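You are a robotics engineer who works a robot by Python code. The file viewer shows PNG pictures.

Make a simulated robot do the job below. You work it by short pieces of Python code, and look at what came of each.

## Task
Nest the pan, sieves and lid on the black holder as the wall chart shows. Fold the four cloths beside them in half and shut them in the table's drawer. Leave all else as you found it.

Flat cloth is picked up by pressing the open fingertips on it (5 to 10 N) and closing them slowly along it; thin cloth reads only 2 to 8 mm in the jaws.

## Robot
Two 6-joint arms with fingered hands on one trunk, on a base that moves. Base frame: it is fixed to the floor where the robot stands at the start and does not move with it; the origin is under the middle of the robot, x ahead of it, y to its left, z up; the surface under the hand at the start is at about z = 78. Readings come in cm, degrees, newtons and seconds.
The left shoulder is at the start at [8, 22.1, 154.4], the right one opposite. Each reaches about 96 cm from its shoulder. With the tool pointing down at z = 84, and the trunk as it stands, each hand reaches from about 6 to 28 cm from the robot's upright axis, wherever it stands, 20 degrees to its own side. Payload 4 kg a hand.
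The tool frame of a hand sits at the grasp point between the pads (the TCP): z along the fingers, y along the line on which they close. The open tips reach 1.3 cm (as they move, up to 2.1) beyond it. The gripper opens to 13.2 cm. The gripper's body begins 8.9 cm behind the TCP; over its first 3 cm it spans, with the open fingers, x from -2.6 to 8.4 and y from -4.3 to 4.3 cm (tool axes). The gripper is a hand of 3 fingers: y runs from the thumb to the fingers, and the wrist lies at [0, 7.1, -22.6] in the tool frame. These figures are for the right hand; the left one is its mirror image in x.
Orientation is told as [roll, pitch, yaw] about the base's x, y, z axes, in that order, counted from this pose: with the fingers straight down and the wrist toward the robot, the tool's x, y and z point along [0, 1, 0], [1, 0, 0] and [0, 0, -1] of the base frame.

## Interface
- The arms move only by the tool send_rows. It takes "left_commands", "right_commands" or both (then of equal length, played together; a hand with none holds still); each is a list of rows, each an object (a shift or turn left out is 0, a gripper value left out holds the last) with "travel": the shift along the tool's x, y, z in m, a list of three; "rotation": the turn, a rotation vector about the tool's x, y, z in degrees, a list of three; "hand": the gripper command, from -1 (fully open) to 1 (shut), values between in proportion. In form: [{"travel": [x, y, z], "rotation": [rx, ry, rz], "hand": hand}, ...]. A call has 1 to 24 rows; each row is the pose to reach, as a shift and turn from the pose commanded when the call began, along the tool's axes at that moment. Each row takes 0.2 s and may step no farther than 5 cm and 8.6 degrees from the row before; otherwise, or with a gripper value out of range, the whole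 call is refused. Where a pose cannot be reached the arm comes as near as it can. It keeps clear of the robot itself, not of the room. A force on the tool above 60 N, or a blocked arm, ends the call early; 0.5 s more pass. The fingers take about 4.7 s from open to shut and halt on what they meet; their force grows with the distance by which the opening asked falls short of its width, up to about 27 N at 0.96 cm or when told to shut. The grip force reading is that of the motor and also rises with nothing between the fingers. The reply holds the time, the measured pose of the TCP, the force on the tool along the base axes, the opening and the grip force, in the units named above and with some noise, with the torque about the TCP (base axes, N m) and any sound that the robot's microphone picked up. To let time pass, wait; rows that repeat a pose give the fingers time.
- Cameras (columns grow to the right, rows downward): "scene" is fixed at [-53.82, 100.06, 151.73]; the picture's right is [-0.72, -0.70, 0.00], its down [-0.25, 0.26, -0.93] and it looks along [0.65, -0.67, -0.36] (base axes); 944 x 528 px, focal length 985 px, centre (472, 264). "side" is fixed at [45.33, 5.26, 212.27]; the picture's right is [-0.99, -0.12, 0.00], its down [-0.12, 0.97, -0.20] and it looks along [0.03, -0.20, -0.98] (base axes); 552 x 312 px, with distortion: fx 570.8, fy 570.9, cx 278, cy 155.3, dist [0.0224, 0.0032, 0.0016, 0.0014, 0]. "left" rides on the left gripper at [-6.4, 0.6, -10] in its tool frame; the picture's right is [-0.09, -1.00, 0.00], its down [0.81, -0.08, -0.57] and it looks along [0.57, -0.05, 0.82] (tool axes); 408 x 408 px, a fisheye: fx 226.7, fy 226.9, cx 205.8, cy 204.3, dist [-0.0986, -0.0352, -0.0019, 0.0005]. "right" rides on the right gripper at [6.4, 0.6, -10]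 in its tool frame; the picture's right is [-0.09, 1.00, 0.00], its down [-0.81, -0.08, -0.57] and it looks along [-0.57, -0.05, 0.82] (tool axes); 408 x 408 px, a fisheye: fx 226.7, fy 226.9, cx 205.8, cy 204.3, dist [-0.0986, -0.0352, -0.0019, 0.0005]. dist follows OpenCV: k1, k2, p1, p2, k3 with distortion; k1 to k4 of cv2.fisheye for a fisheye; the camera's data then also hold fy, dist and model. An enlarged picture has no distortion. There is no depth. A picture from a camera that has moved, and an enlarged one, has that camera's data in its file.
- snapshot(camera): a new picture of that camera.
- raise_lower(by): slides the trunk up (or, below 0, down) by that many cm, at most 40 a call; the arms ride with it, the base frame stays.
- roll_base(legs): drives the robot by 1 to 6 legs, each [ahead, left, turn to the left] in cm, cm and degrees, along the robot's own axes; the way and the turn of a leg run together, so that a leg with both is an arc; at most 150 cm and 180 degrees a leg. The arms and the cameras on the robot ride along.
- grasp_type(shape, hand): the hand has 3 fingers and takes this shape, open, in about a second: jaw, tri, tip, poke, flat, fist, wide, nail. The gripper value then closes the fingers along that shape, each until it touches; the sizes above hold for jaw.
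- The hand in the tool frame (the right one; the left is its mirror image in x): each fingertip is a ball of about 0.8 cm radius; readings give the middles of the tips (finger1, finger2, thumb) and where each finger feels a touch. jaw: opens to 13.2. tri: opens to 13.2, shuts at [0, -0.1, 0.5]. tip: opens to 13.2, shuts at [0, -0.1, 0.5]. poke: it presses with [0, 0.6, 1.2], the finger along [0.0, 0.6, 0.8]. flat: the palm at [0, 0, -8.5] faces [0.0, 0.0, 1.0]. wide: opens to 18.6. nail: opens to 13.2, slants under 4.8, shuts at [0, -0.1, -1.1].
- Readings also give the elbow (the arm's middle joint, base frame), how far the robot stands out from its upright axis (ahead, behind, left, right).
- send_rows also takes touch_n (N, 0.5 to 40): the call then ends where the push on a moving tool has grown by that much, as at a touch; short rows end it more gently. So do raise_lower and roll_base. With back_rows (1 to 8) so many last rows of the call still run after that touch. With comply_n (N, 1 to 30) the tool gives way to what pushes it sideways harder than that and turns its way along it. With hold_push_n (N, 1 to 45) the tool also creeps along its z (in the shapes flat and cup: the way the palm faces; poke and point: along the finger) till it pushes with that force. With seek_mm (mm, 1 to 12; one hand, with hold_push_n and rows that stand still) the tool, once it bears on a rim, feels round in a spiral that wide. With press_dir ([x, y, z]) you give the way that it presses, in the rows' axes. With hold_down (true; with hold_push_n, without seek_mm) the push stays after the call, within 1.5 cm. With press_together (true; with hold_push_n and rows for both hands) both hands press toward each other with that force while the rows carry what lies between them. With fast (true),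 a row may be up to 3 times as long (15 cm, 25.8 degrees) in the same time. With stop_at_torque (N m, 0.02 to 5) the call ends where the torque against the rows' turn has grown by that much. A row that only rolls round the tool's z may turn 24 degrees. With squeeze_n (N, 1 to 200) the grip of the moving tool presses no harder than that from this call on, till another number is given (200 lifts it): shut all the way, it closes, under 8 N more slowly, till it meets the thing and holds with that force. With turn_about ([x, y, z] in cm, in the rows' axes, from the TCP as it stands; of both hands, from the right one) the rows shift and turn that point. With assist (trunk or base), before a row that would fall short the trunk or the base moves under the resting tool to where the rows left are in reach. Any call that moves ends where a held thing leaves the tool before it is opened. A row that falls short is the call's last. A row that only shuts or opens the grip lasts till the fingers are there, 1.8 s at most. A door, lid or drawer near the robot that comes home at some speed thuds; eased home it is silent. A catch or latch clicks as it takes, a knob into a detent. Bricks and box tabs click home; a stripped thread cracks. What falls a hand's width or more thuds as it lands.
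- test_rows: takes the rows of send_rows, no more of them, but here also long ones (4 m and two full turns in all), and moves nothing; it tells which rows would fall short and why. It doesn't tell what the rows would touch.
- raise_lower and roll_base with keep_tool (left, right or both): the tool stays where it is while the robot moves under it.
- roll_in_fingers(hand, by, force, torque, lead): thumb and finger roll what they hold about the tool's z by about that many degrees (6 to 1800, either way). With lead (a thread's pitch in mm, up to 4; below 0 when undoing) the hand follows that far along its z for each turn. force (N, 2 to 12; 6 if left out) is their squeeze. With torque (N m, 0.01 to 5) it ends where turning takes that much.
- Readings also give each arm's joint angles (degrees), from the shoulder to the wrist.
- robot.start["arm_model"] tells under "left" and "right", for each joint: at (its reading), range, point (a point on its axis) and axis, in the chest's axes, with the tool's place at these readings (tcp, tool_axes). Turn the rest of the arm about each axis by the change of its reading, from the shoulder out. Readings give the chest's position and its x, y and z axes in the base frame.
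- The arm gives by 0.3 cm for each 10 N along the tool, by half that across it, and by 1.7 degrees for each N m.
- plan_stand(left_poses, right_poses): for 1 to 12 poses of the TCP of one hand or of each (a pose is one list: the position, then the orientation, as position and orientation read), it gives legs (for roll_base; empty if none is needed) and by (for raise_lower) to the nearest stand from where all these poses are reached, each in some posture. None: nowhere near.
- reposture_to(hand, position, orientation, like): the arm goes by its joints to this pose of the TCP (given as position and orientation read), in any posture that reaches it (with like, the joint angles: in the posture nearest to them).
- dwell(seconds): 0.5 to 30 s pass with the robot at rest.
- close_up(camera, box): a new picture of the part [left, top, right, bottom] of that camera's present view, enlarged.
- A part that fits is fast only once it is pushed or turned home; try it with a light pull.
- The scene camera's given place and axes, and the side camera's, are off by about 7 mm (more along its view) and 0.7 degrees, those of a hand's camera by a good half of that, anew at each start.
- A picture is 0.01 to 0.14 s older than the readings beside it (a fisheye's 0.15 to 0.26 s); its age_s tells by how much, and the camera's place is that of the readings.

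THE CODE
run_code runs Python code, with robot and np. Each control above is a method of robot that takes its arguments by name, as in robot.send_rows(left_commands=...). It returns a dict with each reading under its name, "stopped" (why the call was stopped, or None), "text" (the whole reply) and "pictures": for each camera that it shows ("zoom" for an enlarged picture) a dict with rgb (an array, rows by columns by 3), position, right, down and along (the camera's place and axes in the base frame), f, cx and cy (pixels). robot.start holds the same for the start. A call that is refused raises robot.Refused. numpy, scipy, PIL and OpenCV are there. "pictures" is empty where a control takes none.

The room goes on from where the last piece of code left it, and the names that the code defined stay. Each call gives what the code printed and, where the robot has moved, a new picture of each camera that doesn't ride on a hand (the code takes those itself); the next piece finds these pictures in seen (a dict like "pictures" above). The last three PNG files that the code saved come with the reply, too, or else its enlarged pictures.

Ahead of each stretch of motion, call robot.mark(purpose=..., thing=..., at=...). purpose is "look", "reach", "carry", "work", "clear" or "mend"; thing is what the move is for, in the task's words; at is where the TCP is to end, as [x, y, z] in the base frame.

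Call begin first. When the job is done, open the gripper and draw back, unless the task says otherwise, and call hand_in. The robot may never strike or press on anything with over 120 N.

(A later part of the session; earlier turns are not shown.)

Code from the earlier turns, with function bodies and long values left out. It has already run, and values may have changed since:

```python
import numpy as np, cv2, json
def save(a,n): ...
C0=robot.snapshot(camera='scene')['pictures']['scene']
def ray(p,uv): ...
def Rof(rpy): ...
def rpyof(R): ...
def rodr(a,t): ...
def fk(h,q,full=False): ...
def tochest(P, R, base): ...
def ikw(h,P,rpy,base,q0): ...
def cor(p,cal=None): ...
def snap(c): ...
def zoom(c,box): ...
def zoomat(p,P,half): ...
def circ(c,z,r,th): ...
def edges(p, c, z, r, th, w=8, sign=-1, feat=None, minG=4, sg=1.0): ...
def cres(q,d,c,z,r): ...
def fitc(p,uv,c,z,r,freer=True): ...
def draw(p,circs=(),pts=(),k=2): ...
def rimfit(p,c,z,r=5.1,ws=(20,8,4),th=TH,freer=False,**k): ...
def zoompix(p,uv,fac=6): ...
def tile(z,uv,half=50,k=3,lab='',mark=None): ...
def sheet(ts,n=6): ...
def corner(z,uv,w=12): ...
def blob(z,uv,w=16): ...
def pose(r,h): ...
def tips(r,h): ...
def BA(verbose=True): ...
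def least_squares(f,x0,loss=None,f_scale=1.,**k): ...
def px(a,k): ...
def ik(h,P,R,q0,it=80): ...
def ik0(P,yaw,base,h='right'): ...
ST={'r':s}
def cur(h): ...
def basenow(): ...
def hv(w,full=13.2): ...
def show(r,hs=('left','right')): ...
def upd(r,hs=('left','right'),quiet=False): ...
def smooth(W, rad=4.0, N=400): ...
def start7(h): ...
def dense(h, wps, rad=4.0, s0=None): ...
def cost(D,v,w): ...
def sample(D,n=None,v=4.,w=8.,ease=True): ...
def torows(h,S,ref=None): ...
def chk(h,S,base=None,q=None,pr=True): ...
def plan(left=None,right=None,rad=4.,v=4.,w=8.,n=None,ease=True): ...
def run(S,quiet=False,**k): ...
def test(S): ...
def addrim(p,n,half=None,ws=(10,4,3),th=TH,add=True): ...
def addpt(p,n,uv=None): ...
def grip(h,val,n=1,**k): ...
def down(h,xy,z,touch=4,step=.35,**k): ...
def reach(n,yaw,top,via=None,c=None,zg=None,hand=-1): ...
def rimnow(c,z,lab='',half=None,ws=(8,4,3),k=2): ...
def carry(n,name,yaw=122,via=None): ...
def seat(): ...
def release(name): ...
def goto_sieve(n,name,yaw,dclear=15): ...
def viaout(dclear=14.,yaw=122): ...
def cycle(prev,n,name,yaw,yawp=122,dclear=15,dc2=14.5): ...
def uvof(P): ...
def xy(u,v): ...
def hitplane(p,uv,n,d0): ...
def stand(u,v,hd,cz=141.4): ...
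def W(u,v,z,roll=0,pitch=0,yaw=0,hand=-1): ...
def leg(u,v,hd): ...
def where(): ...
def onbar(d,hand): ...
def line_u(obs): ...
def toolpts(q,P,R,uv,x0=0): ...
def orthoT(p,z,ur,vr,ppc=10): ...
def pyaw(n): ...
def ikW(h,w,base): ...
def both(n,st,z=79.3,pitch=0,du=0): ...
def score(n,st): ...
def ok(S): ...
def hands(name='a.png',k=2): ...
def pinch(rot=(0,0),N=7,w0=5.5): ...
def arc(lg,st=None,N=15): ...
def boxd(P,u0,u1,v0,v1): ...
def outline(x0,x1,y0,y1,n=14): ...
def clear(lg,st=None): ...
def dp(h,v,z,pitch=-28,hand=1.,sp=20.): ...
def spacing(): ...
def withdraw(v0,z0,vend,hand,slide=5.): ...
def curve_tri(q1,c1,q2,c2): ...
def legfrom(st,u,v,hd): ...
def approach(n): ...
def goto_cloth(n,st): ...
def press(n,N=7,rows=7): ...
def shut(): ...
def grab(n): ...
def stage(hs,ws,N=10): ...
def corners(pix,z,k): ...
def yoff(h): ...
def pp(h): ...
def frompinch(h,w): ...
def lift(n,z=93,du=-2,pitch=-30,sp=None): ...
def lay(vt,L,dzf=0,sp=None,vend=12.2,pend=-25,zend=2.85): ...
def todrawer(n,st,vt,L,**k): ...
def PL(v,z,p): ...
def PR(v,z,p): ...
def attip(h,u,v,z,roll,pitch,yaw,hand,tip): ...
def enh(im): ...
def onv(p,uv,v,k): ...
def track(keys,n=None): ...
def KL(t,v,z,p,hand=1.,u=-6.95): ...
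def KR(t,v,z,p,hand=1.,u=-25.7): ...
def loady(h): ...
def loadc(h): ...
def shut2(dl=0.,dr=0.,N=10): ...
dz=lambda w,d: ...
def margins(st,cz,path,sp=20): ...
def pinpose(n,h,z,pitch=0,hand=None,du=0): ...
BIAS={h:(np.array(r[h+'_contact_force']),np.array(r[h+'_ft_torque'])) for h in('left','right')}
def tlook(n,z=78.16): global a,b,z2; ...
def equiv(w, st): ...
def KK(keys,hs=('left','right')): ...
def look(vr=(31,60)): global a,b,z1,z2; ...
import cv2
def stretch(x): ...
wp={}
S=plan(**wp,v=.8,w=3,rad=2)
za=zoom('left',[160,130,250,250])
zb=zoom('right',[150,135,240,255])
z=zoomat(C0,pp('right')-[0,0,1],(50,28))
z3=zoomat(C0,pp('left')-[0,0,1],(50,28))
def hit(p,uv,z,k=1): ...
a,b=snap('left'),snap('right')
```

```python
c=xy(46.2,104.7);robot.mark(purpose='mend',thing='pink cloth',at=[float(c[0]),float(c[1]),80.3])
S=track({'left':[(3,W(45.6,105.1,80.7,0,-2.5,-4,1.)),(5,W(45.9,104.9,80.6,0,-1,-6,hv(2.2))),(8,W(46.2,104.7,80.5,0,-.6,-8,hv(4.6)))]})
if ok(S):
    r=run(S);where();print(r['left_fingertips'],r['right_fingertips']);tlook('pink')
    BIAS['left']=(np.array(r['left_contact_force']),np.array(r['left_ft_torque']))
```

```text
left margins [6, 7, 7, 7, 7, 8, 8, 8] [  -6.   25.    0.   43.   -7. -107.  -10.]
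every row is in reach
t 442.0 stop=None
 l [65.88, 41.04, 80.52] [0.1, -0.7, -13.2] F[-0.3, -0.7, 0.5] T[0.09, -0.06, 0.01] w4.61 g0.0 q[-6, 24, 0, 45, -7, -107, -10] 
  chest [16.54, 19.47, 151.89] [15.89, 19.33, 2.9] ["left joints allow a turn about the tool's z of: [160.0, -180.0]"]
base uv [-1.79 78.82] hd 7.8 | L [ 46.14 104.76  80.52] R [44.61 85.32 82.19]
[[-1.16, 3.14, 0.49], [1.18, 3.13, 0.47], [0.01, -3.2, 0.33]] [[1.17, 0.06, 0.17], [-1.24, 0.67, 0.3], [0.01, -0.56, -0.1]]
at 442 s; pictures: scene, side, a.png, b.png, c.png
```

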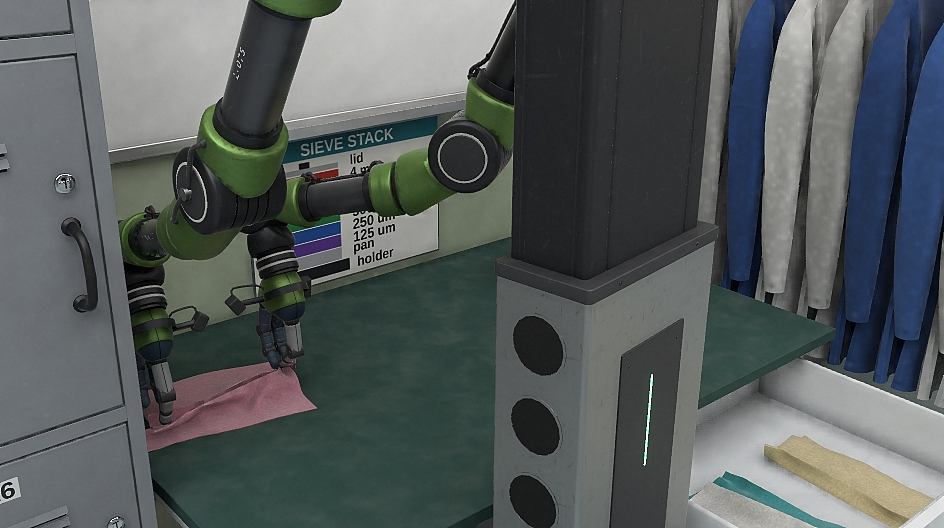

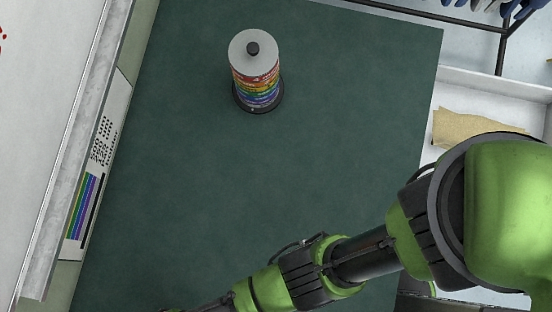

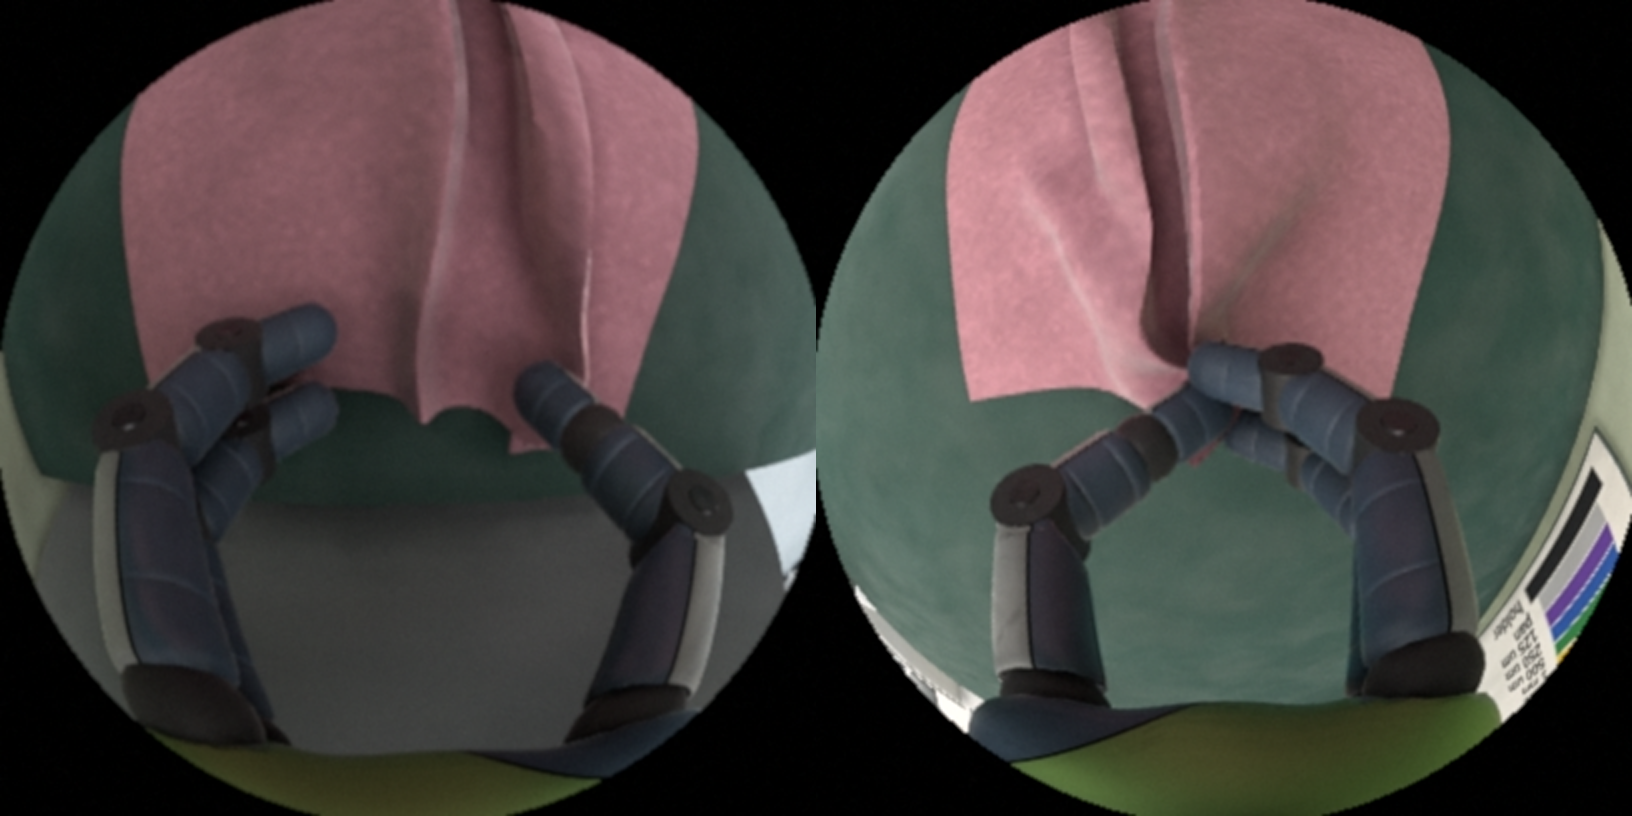

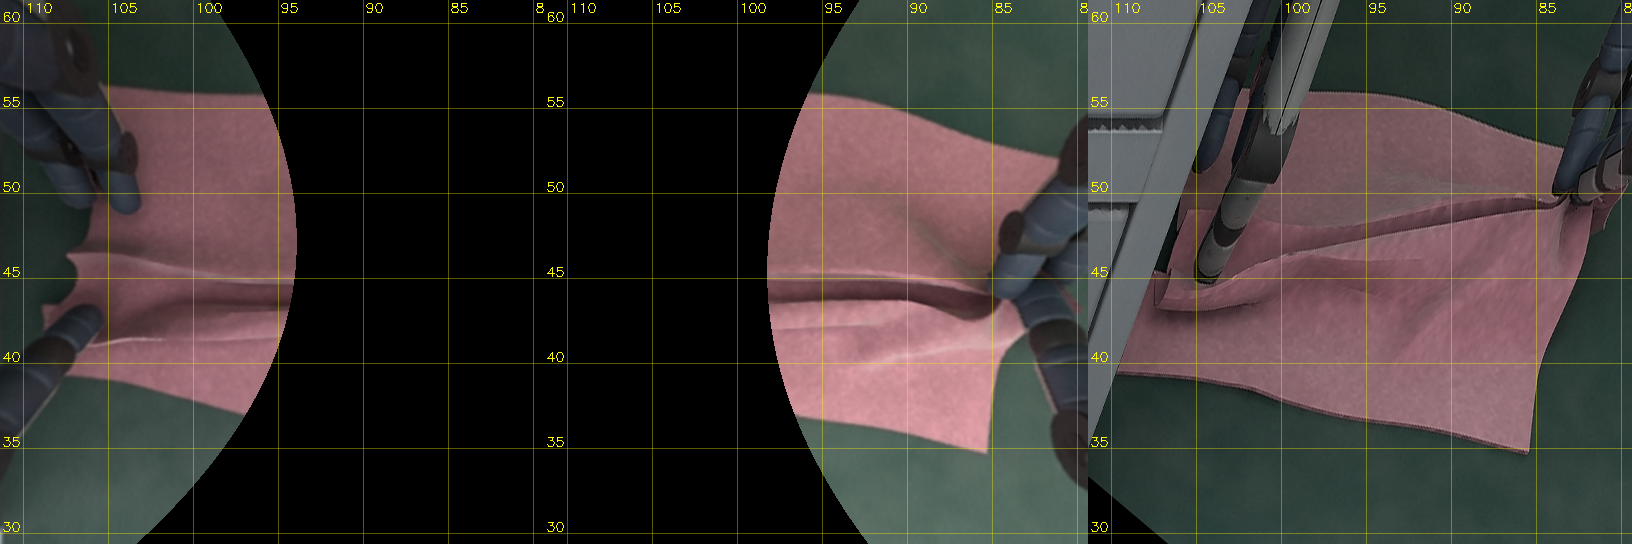

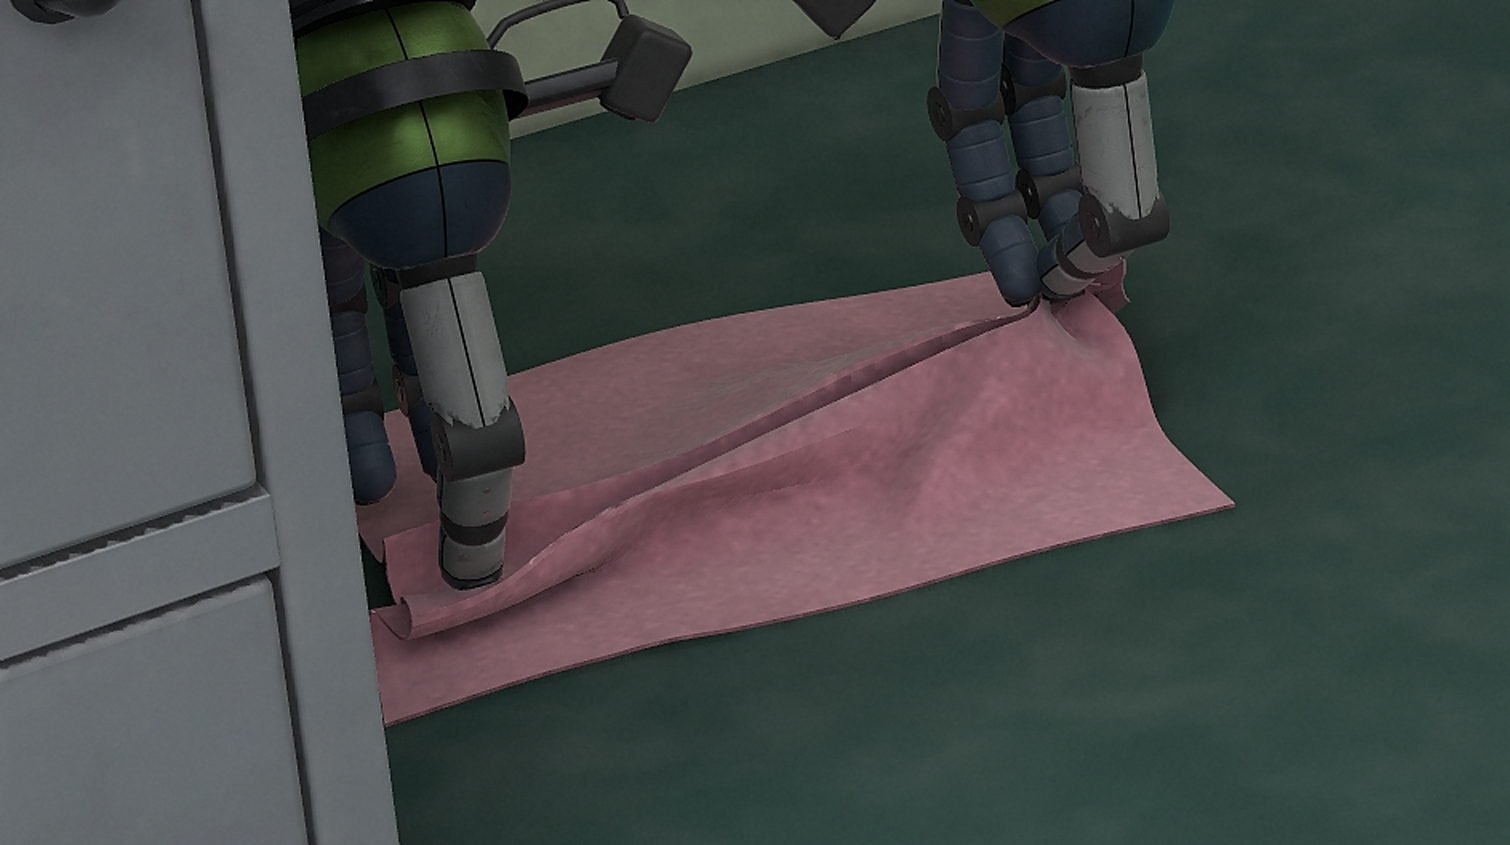

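```python
S=track({'left':[(2,W(46.0,104.7,82.2,0,-3,-8,hv(4.8))),(5,W(44.5,104.55,81.9,0,-3,-8,hv(5.7))),(8,W(44.3,104.5,80.1,0,-.6,-8,hv(5.7)))]})
if ok(S):
    r=run(S);where();print(r['left_fingertips'],r['right_fingertips']);tlook('pink')
    BIAS['left']=(np.array(r['left_contact_force']),np.array(r['left_ft_torque']))
```

```text
left margins [5, 4, 4, 3, 3, 4, 5, 6] [  -6.   21.    0.   49.   -7. -109.  -10.]
every row is in reach
t 444.0 stop=None
 l [64.06, 41.0, 80.17] [-0.2, -0.7, -13.1] F[0.1, -1.0, 0.6] T[0.15, -0.01, 0.0] w5.63 g0.1 q[-6, 20, 0, 50, -7, -109, -10] 
  chest [16.56, 19.47, 151.89] [15.89, 19.33, 2.9] ["left joints allow a turn about the tool's z of: [160.0, -180.0]"]
base uv [-1.79 78.82] hd 7.8 | L [ 44.33 104.57  80.17] R [44.62 85.32 82.18]
[[-1.21, 3.63, 0.49], [1.21, 3.61, 0.47], [0.06, -3.69, 0.33]] [[1.17, 0.06, 0.17], [-1.24, 0.67, 0.3], [0.01, -0.56, -0.1]]
at 444 s; pictures: scene, side, a.png, b.png, c.png
```

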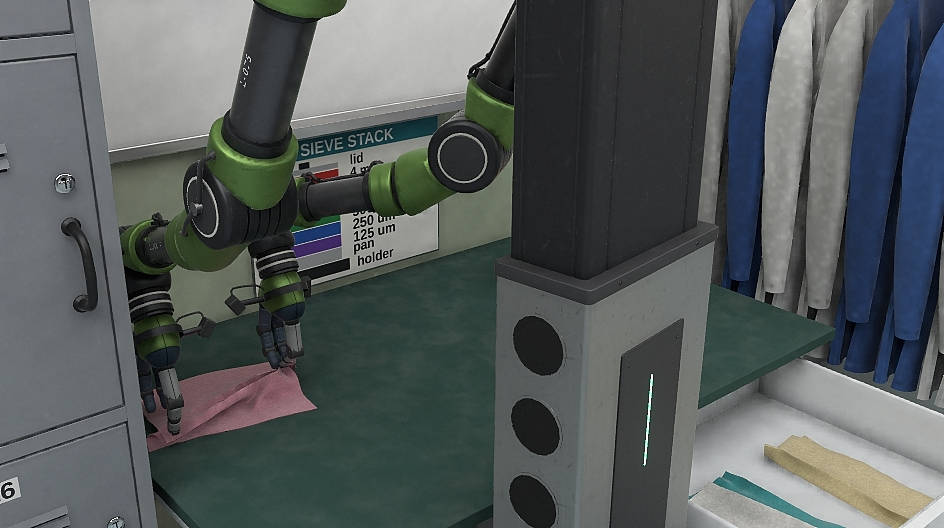

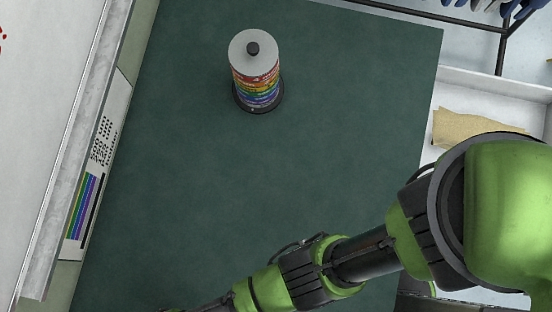

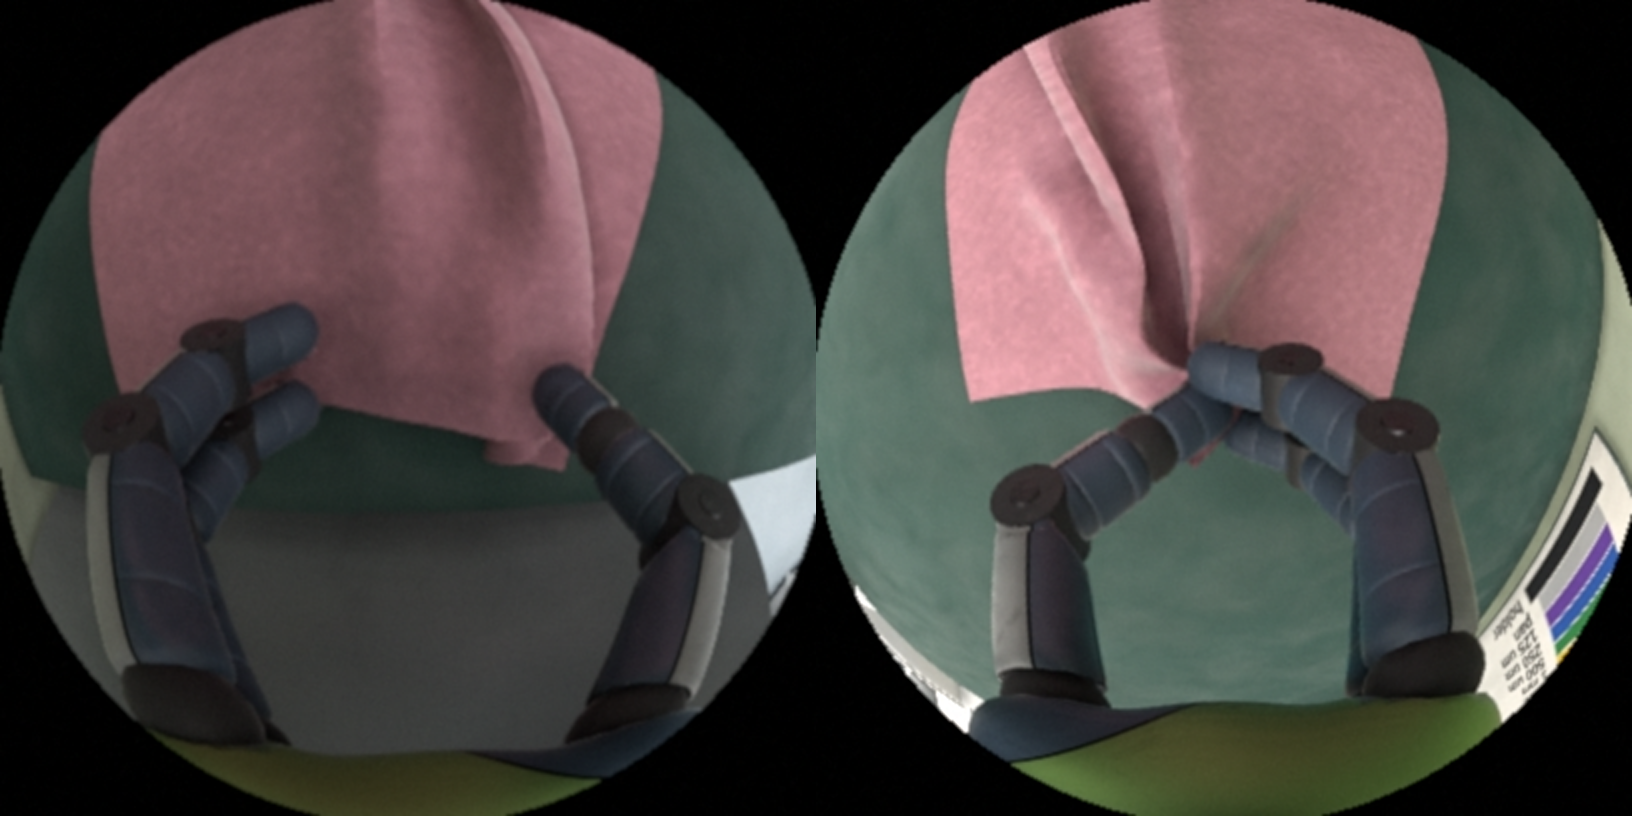

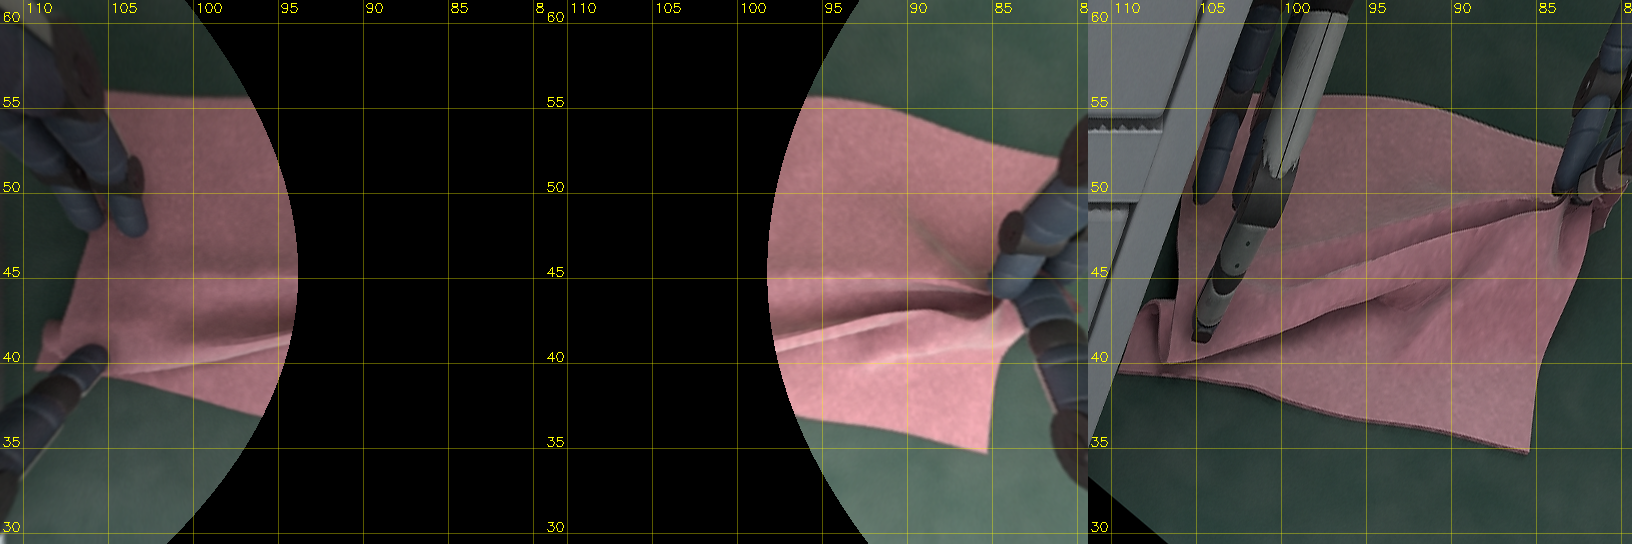

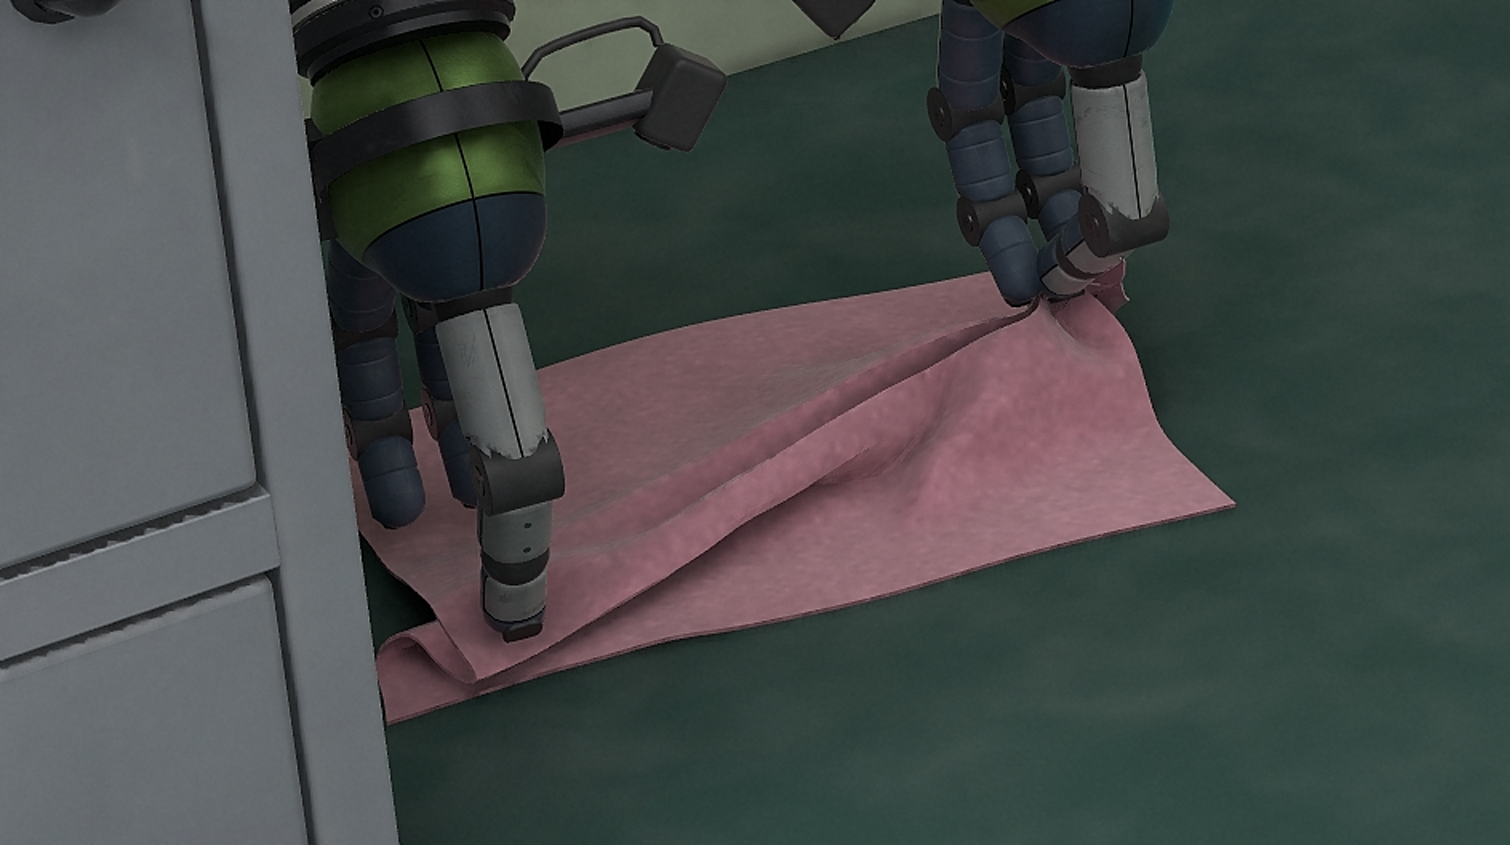

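```python
za=zoom('left',[235,150,335,250])
P,R=cur('left');th=P+R@np.array(ST['r']['left_fingertips'][2])
z3=zoomat(C0,th-[0,0,.5],(36,20));save(np.hstack([cv2.resize(stretch(za['rgb']),(528,528)),stretch(z3['rgb'])]),'a.png');print(ST['r'].get('left_touch'),uvof(th))
```

```text
None [[ 40.69 105.15  79.79]]
at 444 s; pictures: a.png
```

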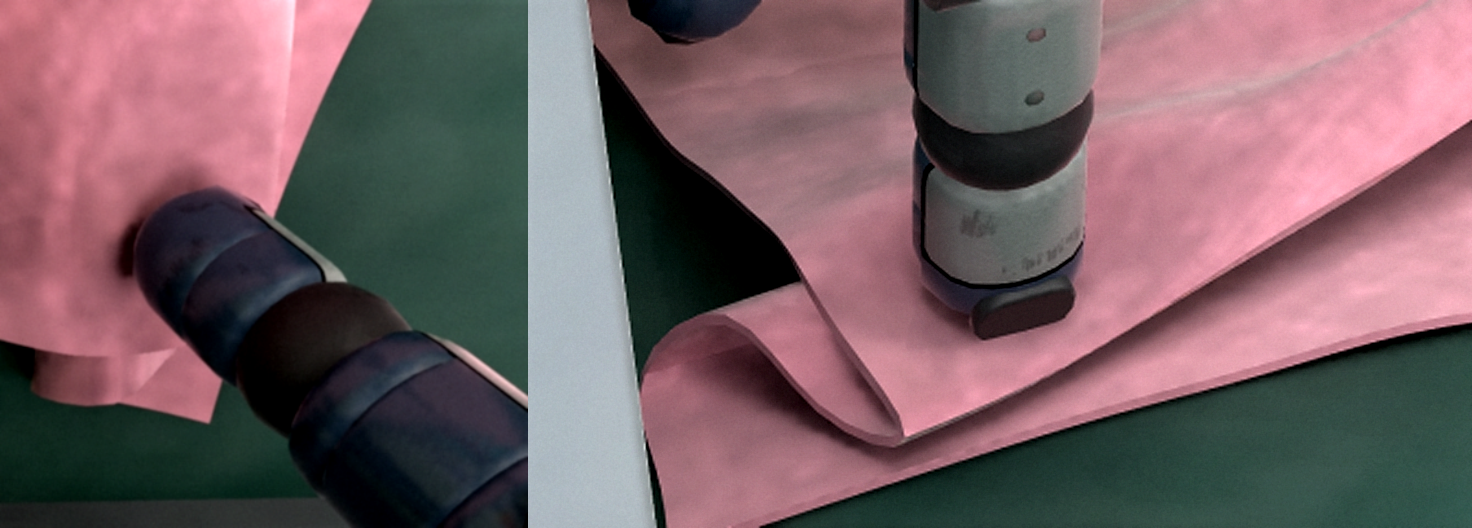

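```python
S=track({'left':[(3,W(44.2,104.4,82.8,-1,-7,-8,hv(5.7))),(6,W(43.3,101.6,82.7,-8,-7,-5,hv(5.7))),(9,W(43.1,100.8,81.0,-10,-3,-4,hv(5.7)))]})
if ok(S):
    r=run(S);where();print(r['left_fingertips'],r['right_fingertips']);tlook('pink')
    BIAS['left']=(np.array(r['left_contact_force']),np.array(r['left_ft_torque']))
```

```text
left margins [4, 4, 3, 3, 2, 2, 2, 3, 4] [  -5.   16.    0.   57.    4. -111.  -10.]
every row is in reach
t 446.3 stop=None
 l [62.5, 37.31, 80.92] [-10.0, -3.1, -8.8] F[0.0, -0.2, 0.2] T[0.03, -0.01, 0.01] w5.63 g0.0 q[-5, 16, 0, 58, 4, -111, -10] 
  chest [16.55, 19.47, 151.89] [15.89, 19.33, 2.9] ["left joints allow a turn about the tool's z of: [160.0, -180.0]"]
base uv [-1.79 78.82] hd 7.8 | L [ 43.1  100.75  80.92] R [44.62 85.32 82.18]
[[-1.21, 3.63, 0.49], [1.21, 3.61, 0.47], [0.06, -3.69, 0.33]] [[1.17, 0.06, 0.17], [-1.24, 0.67, 0.3], [0.01, -0.56, -0.1]]
at 446 s; pictures: scene, side, a.png, b.png, c.png
```

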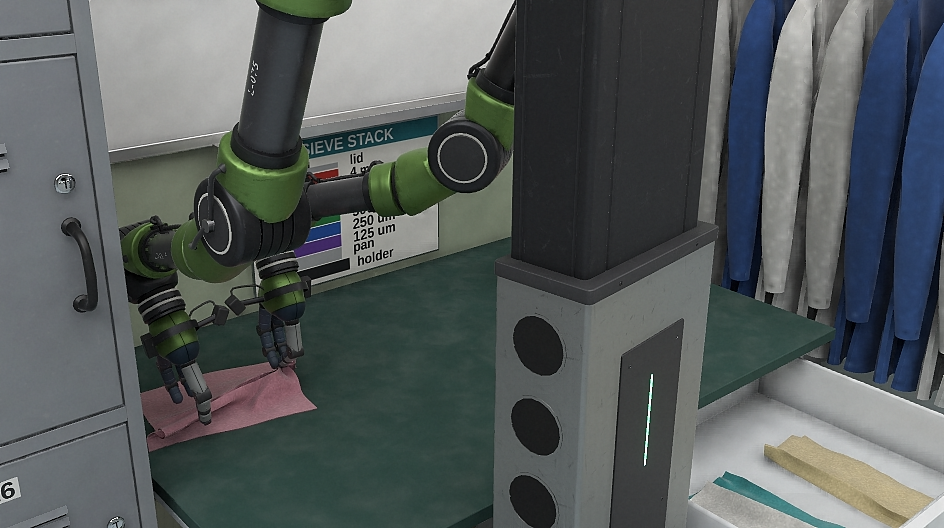

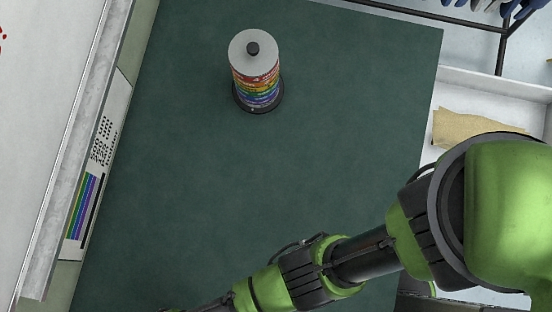

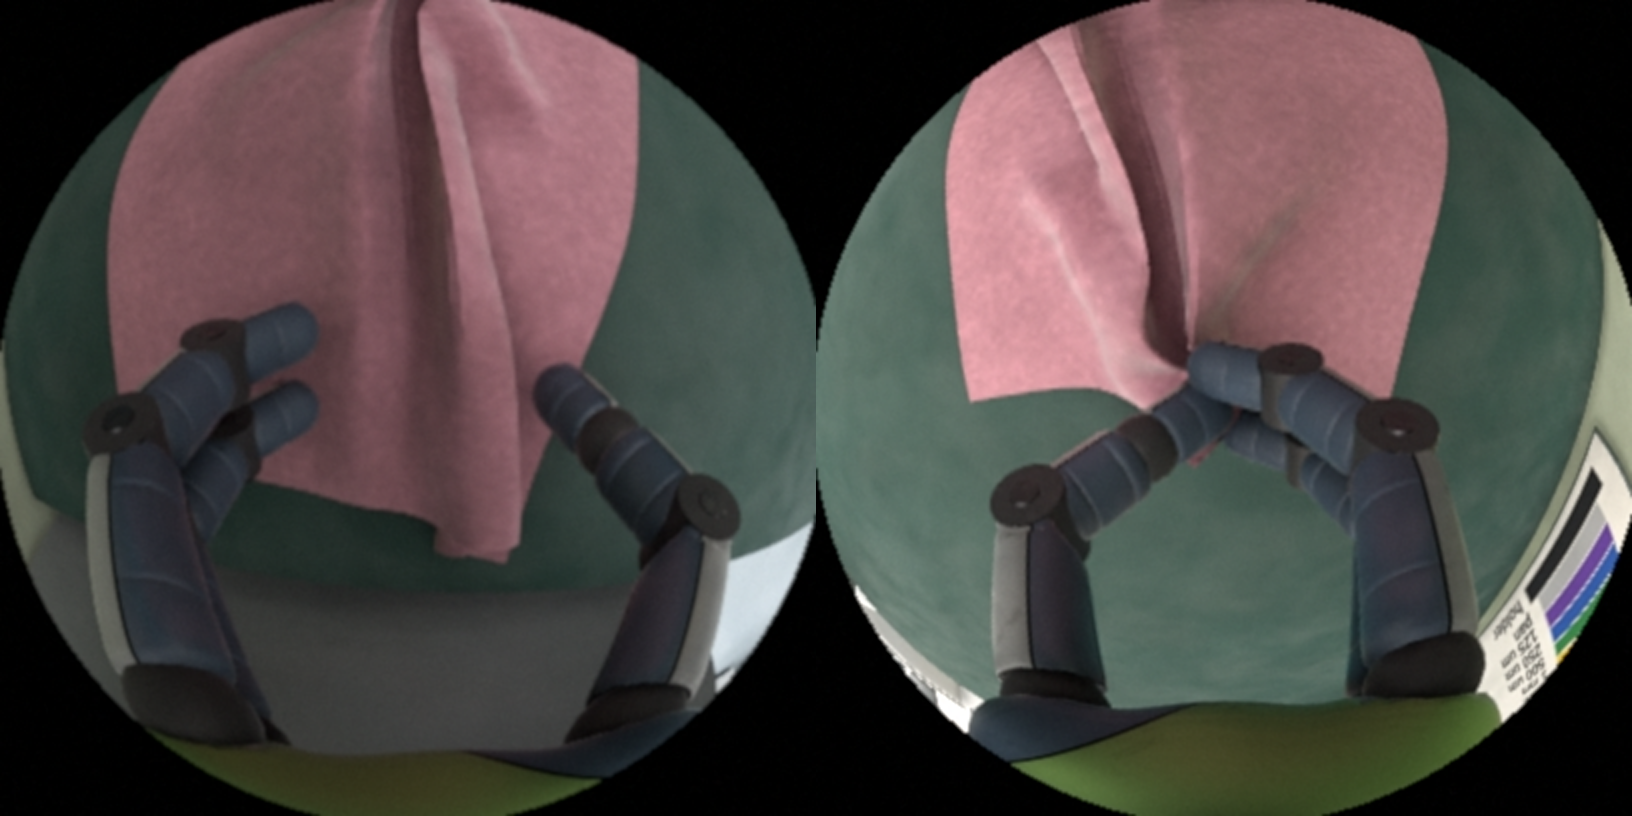

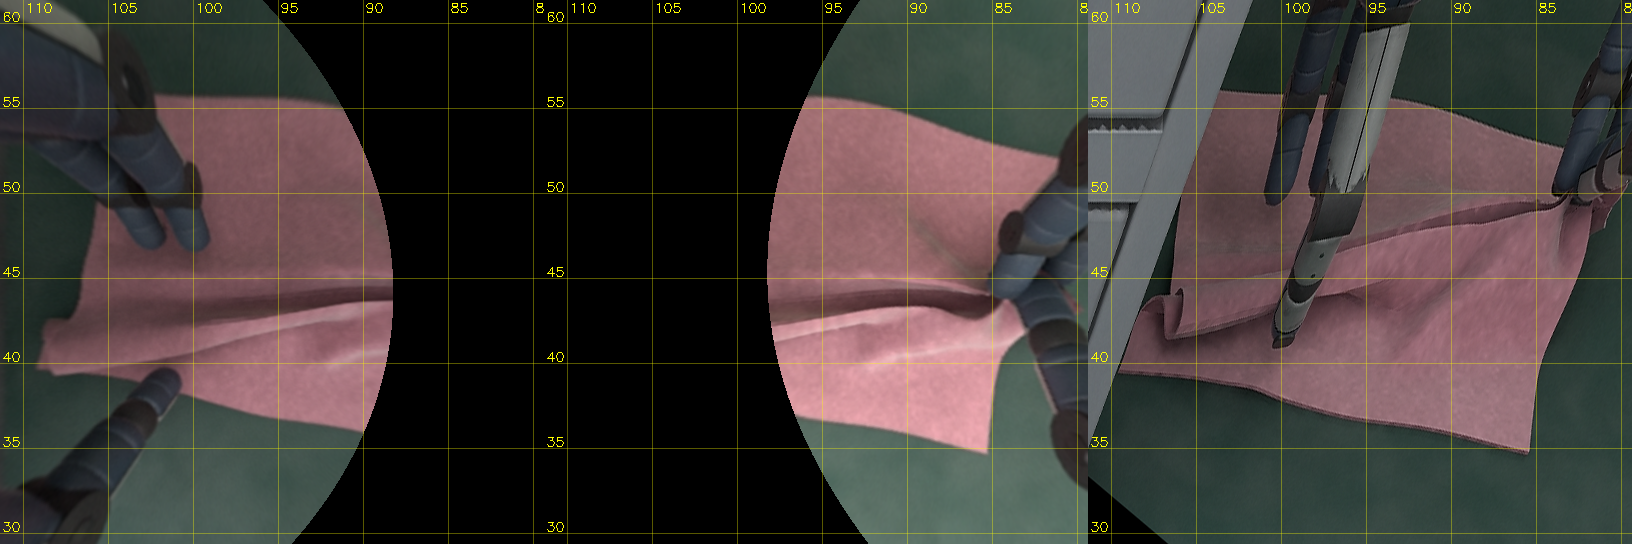

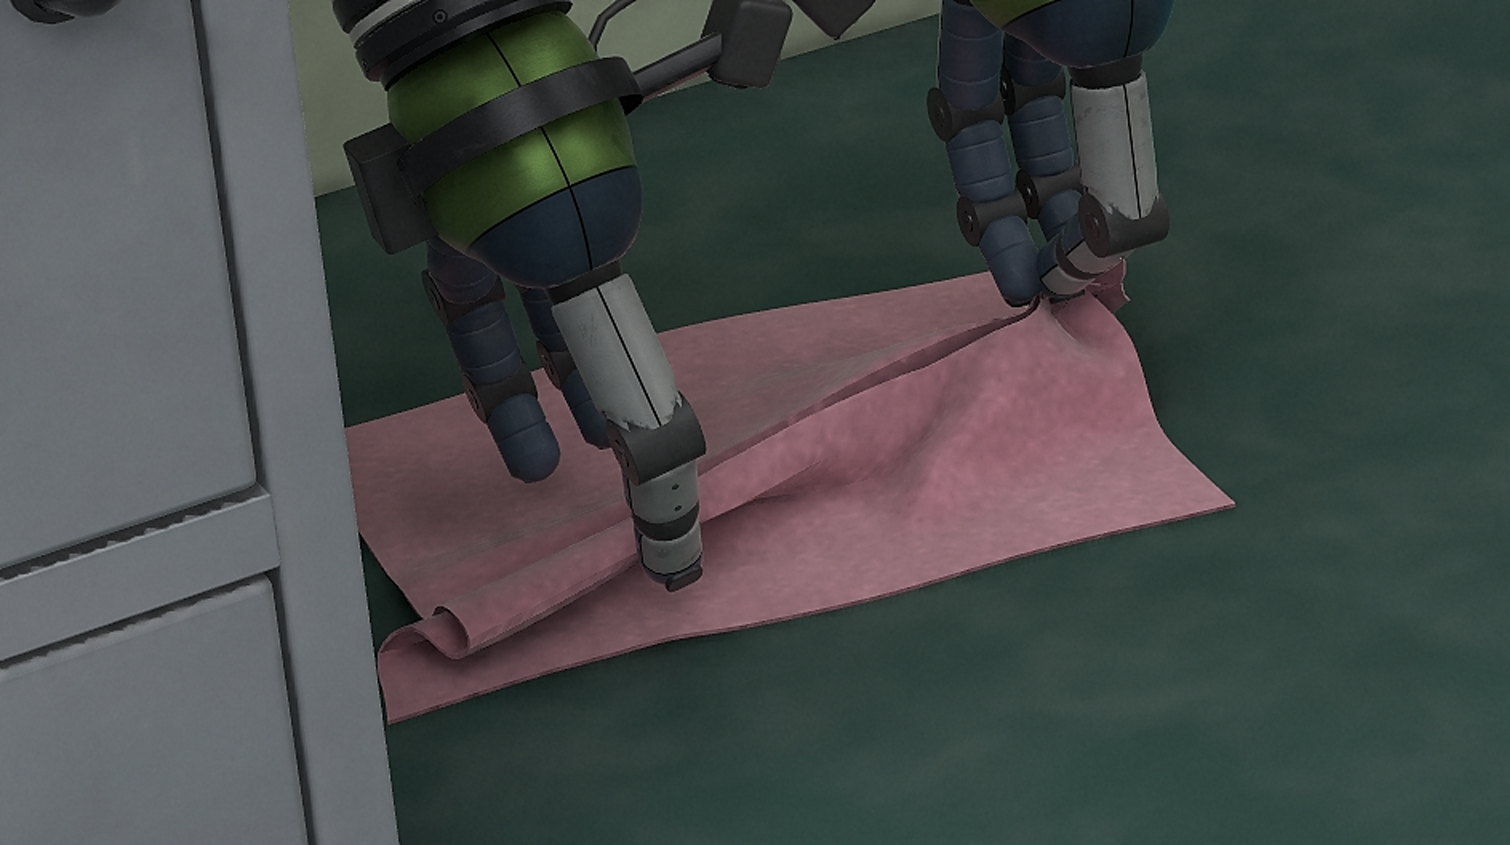

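```python
S={'left':np.array([W(43.25,100.8,z_,-10,-2.0,-4,hv(5.7)) for z_ in(80.2,79.7,79.6,79.6,79.6,79.6)])};chk('left',S['left'])
r=run(S,hold_push_n=7);where();print(loadc('left'),r['left_fingertips']);tlook('pink')
```

```text
left margins [5, 6, 7, 7, 7, 7] [  -5.   19.    0.   51.    4. -108.  -11.]
t 447.8 stop=None
 l [62.72, 37.29, 79.58] [-9.8, -1.6, -8.9] F[-0.4, -0.4, 9.8] T[0.11, 0.23, 0.02] w5.63 g0.1 q[-5, 19, 0, 50, 3, -109, -10] 
  chest [16.43, 19.42, 151.89] [15.88, 19.33, 2.9] ['left_mean force: [-0.42, -0.27, 11.51]', 'left_touch: [-, [1.6, 3.77, 1.41], [0.51, -4.1, 1.39]]', 'right_mean force: [-0.99, -0.2, 0.59]', "left joints allow a turn about the tool's z of: [160.0, -180.0]"]
base uv [-1.8  78.82] hd 7.8 | L [ 43.32 100.75  79.58] R [44.6  85.29 82.19]
{'N': 9.4, 'y': -2.6, 'x': 0.4} [[-1.21, 3.63, 0.49], [1.21, 3.61, 0.47], [0.06, -3.69, 0.33]]
at 448 s; pictures: scene, side, a.png, b.png, c.png
```

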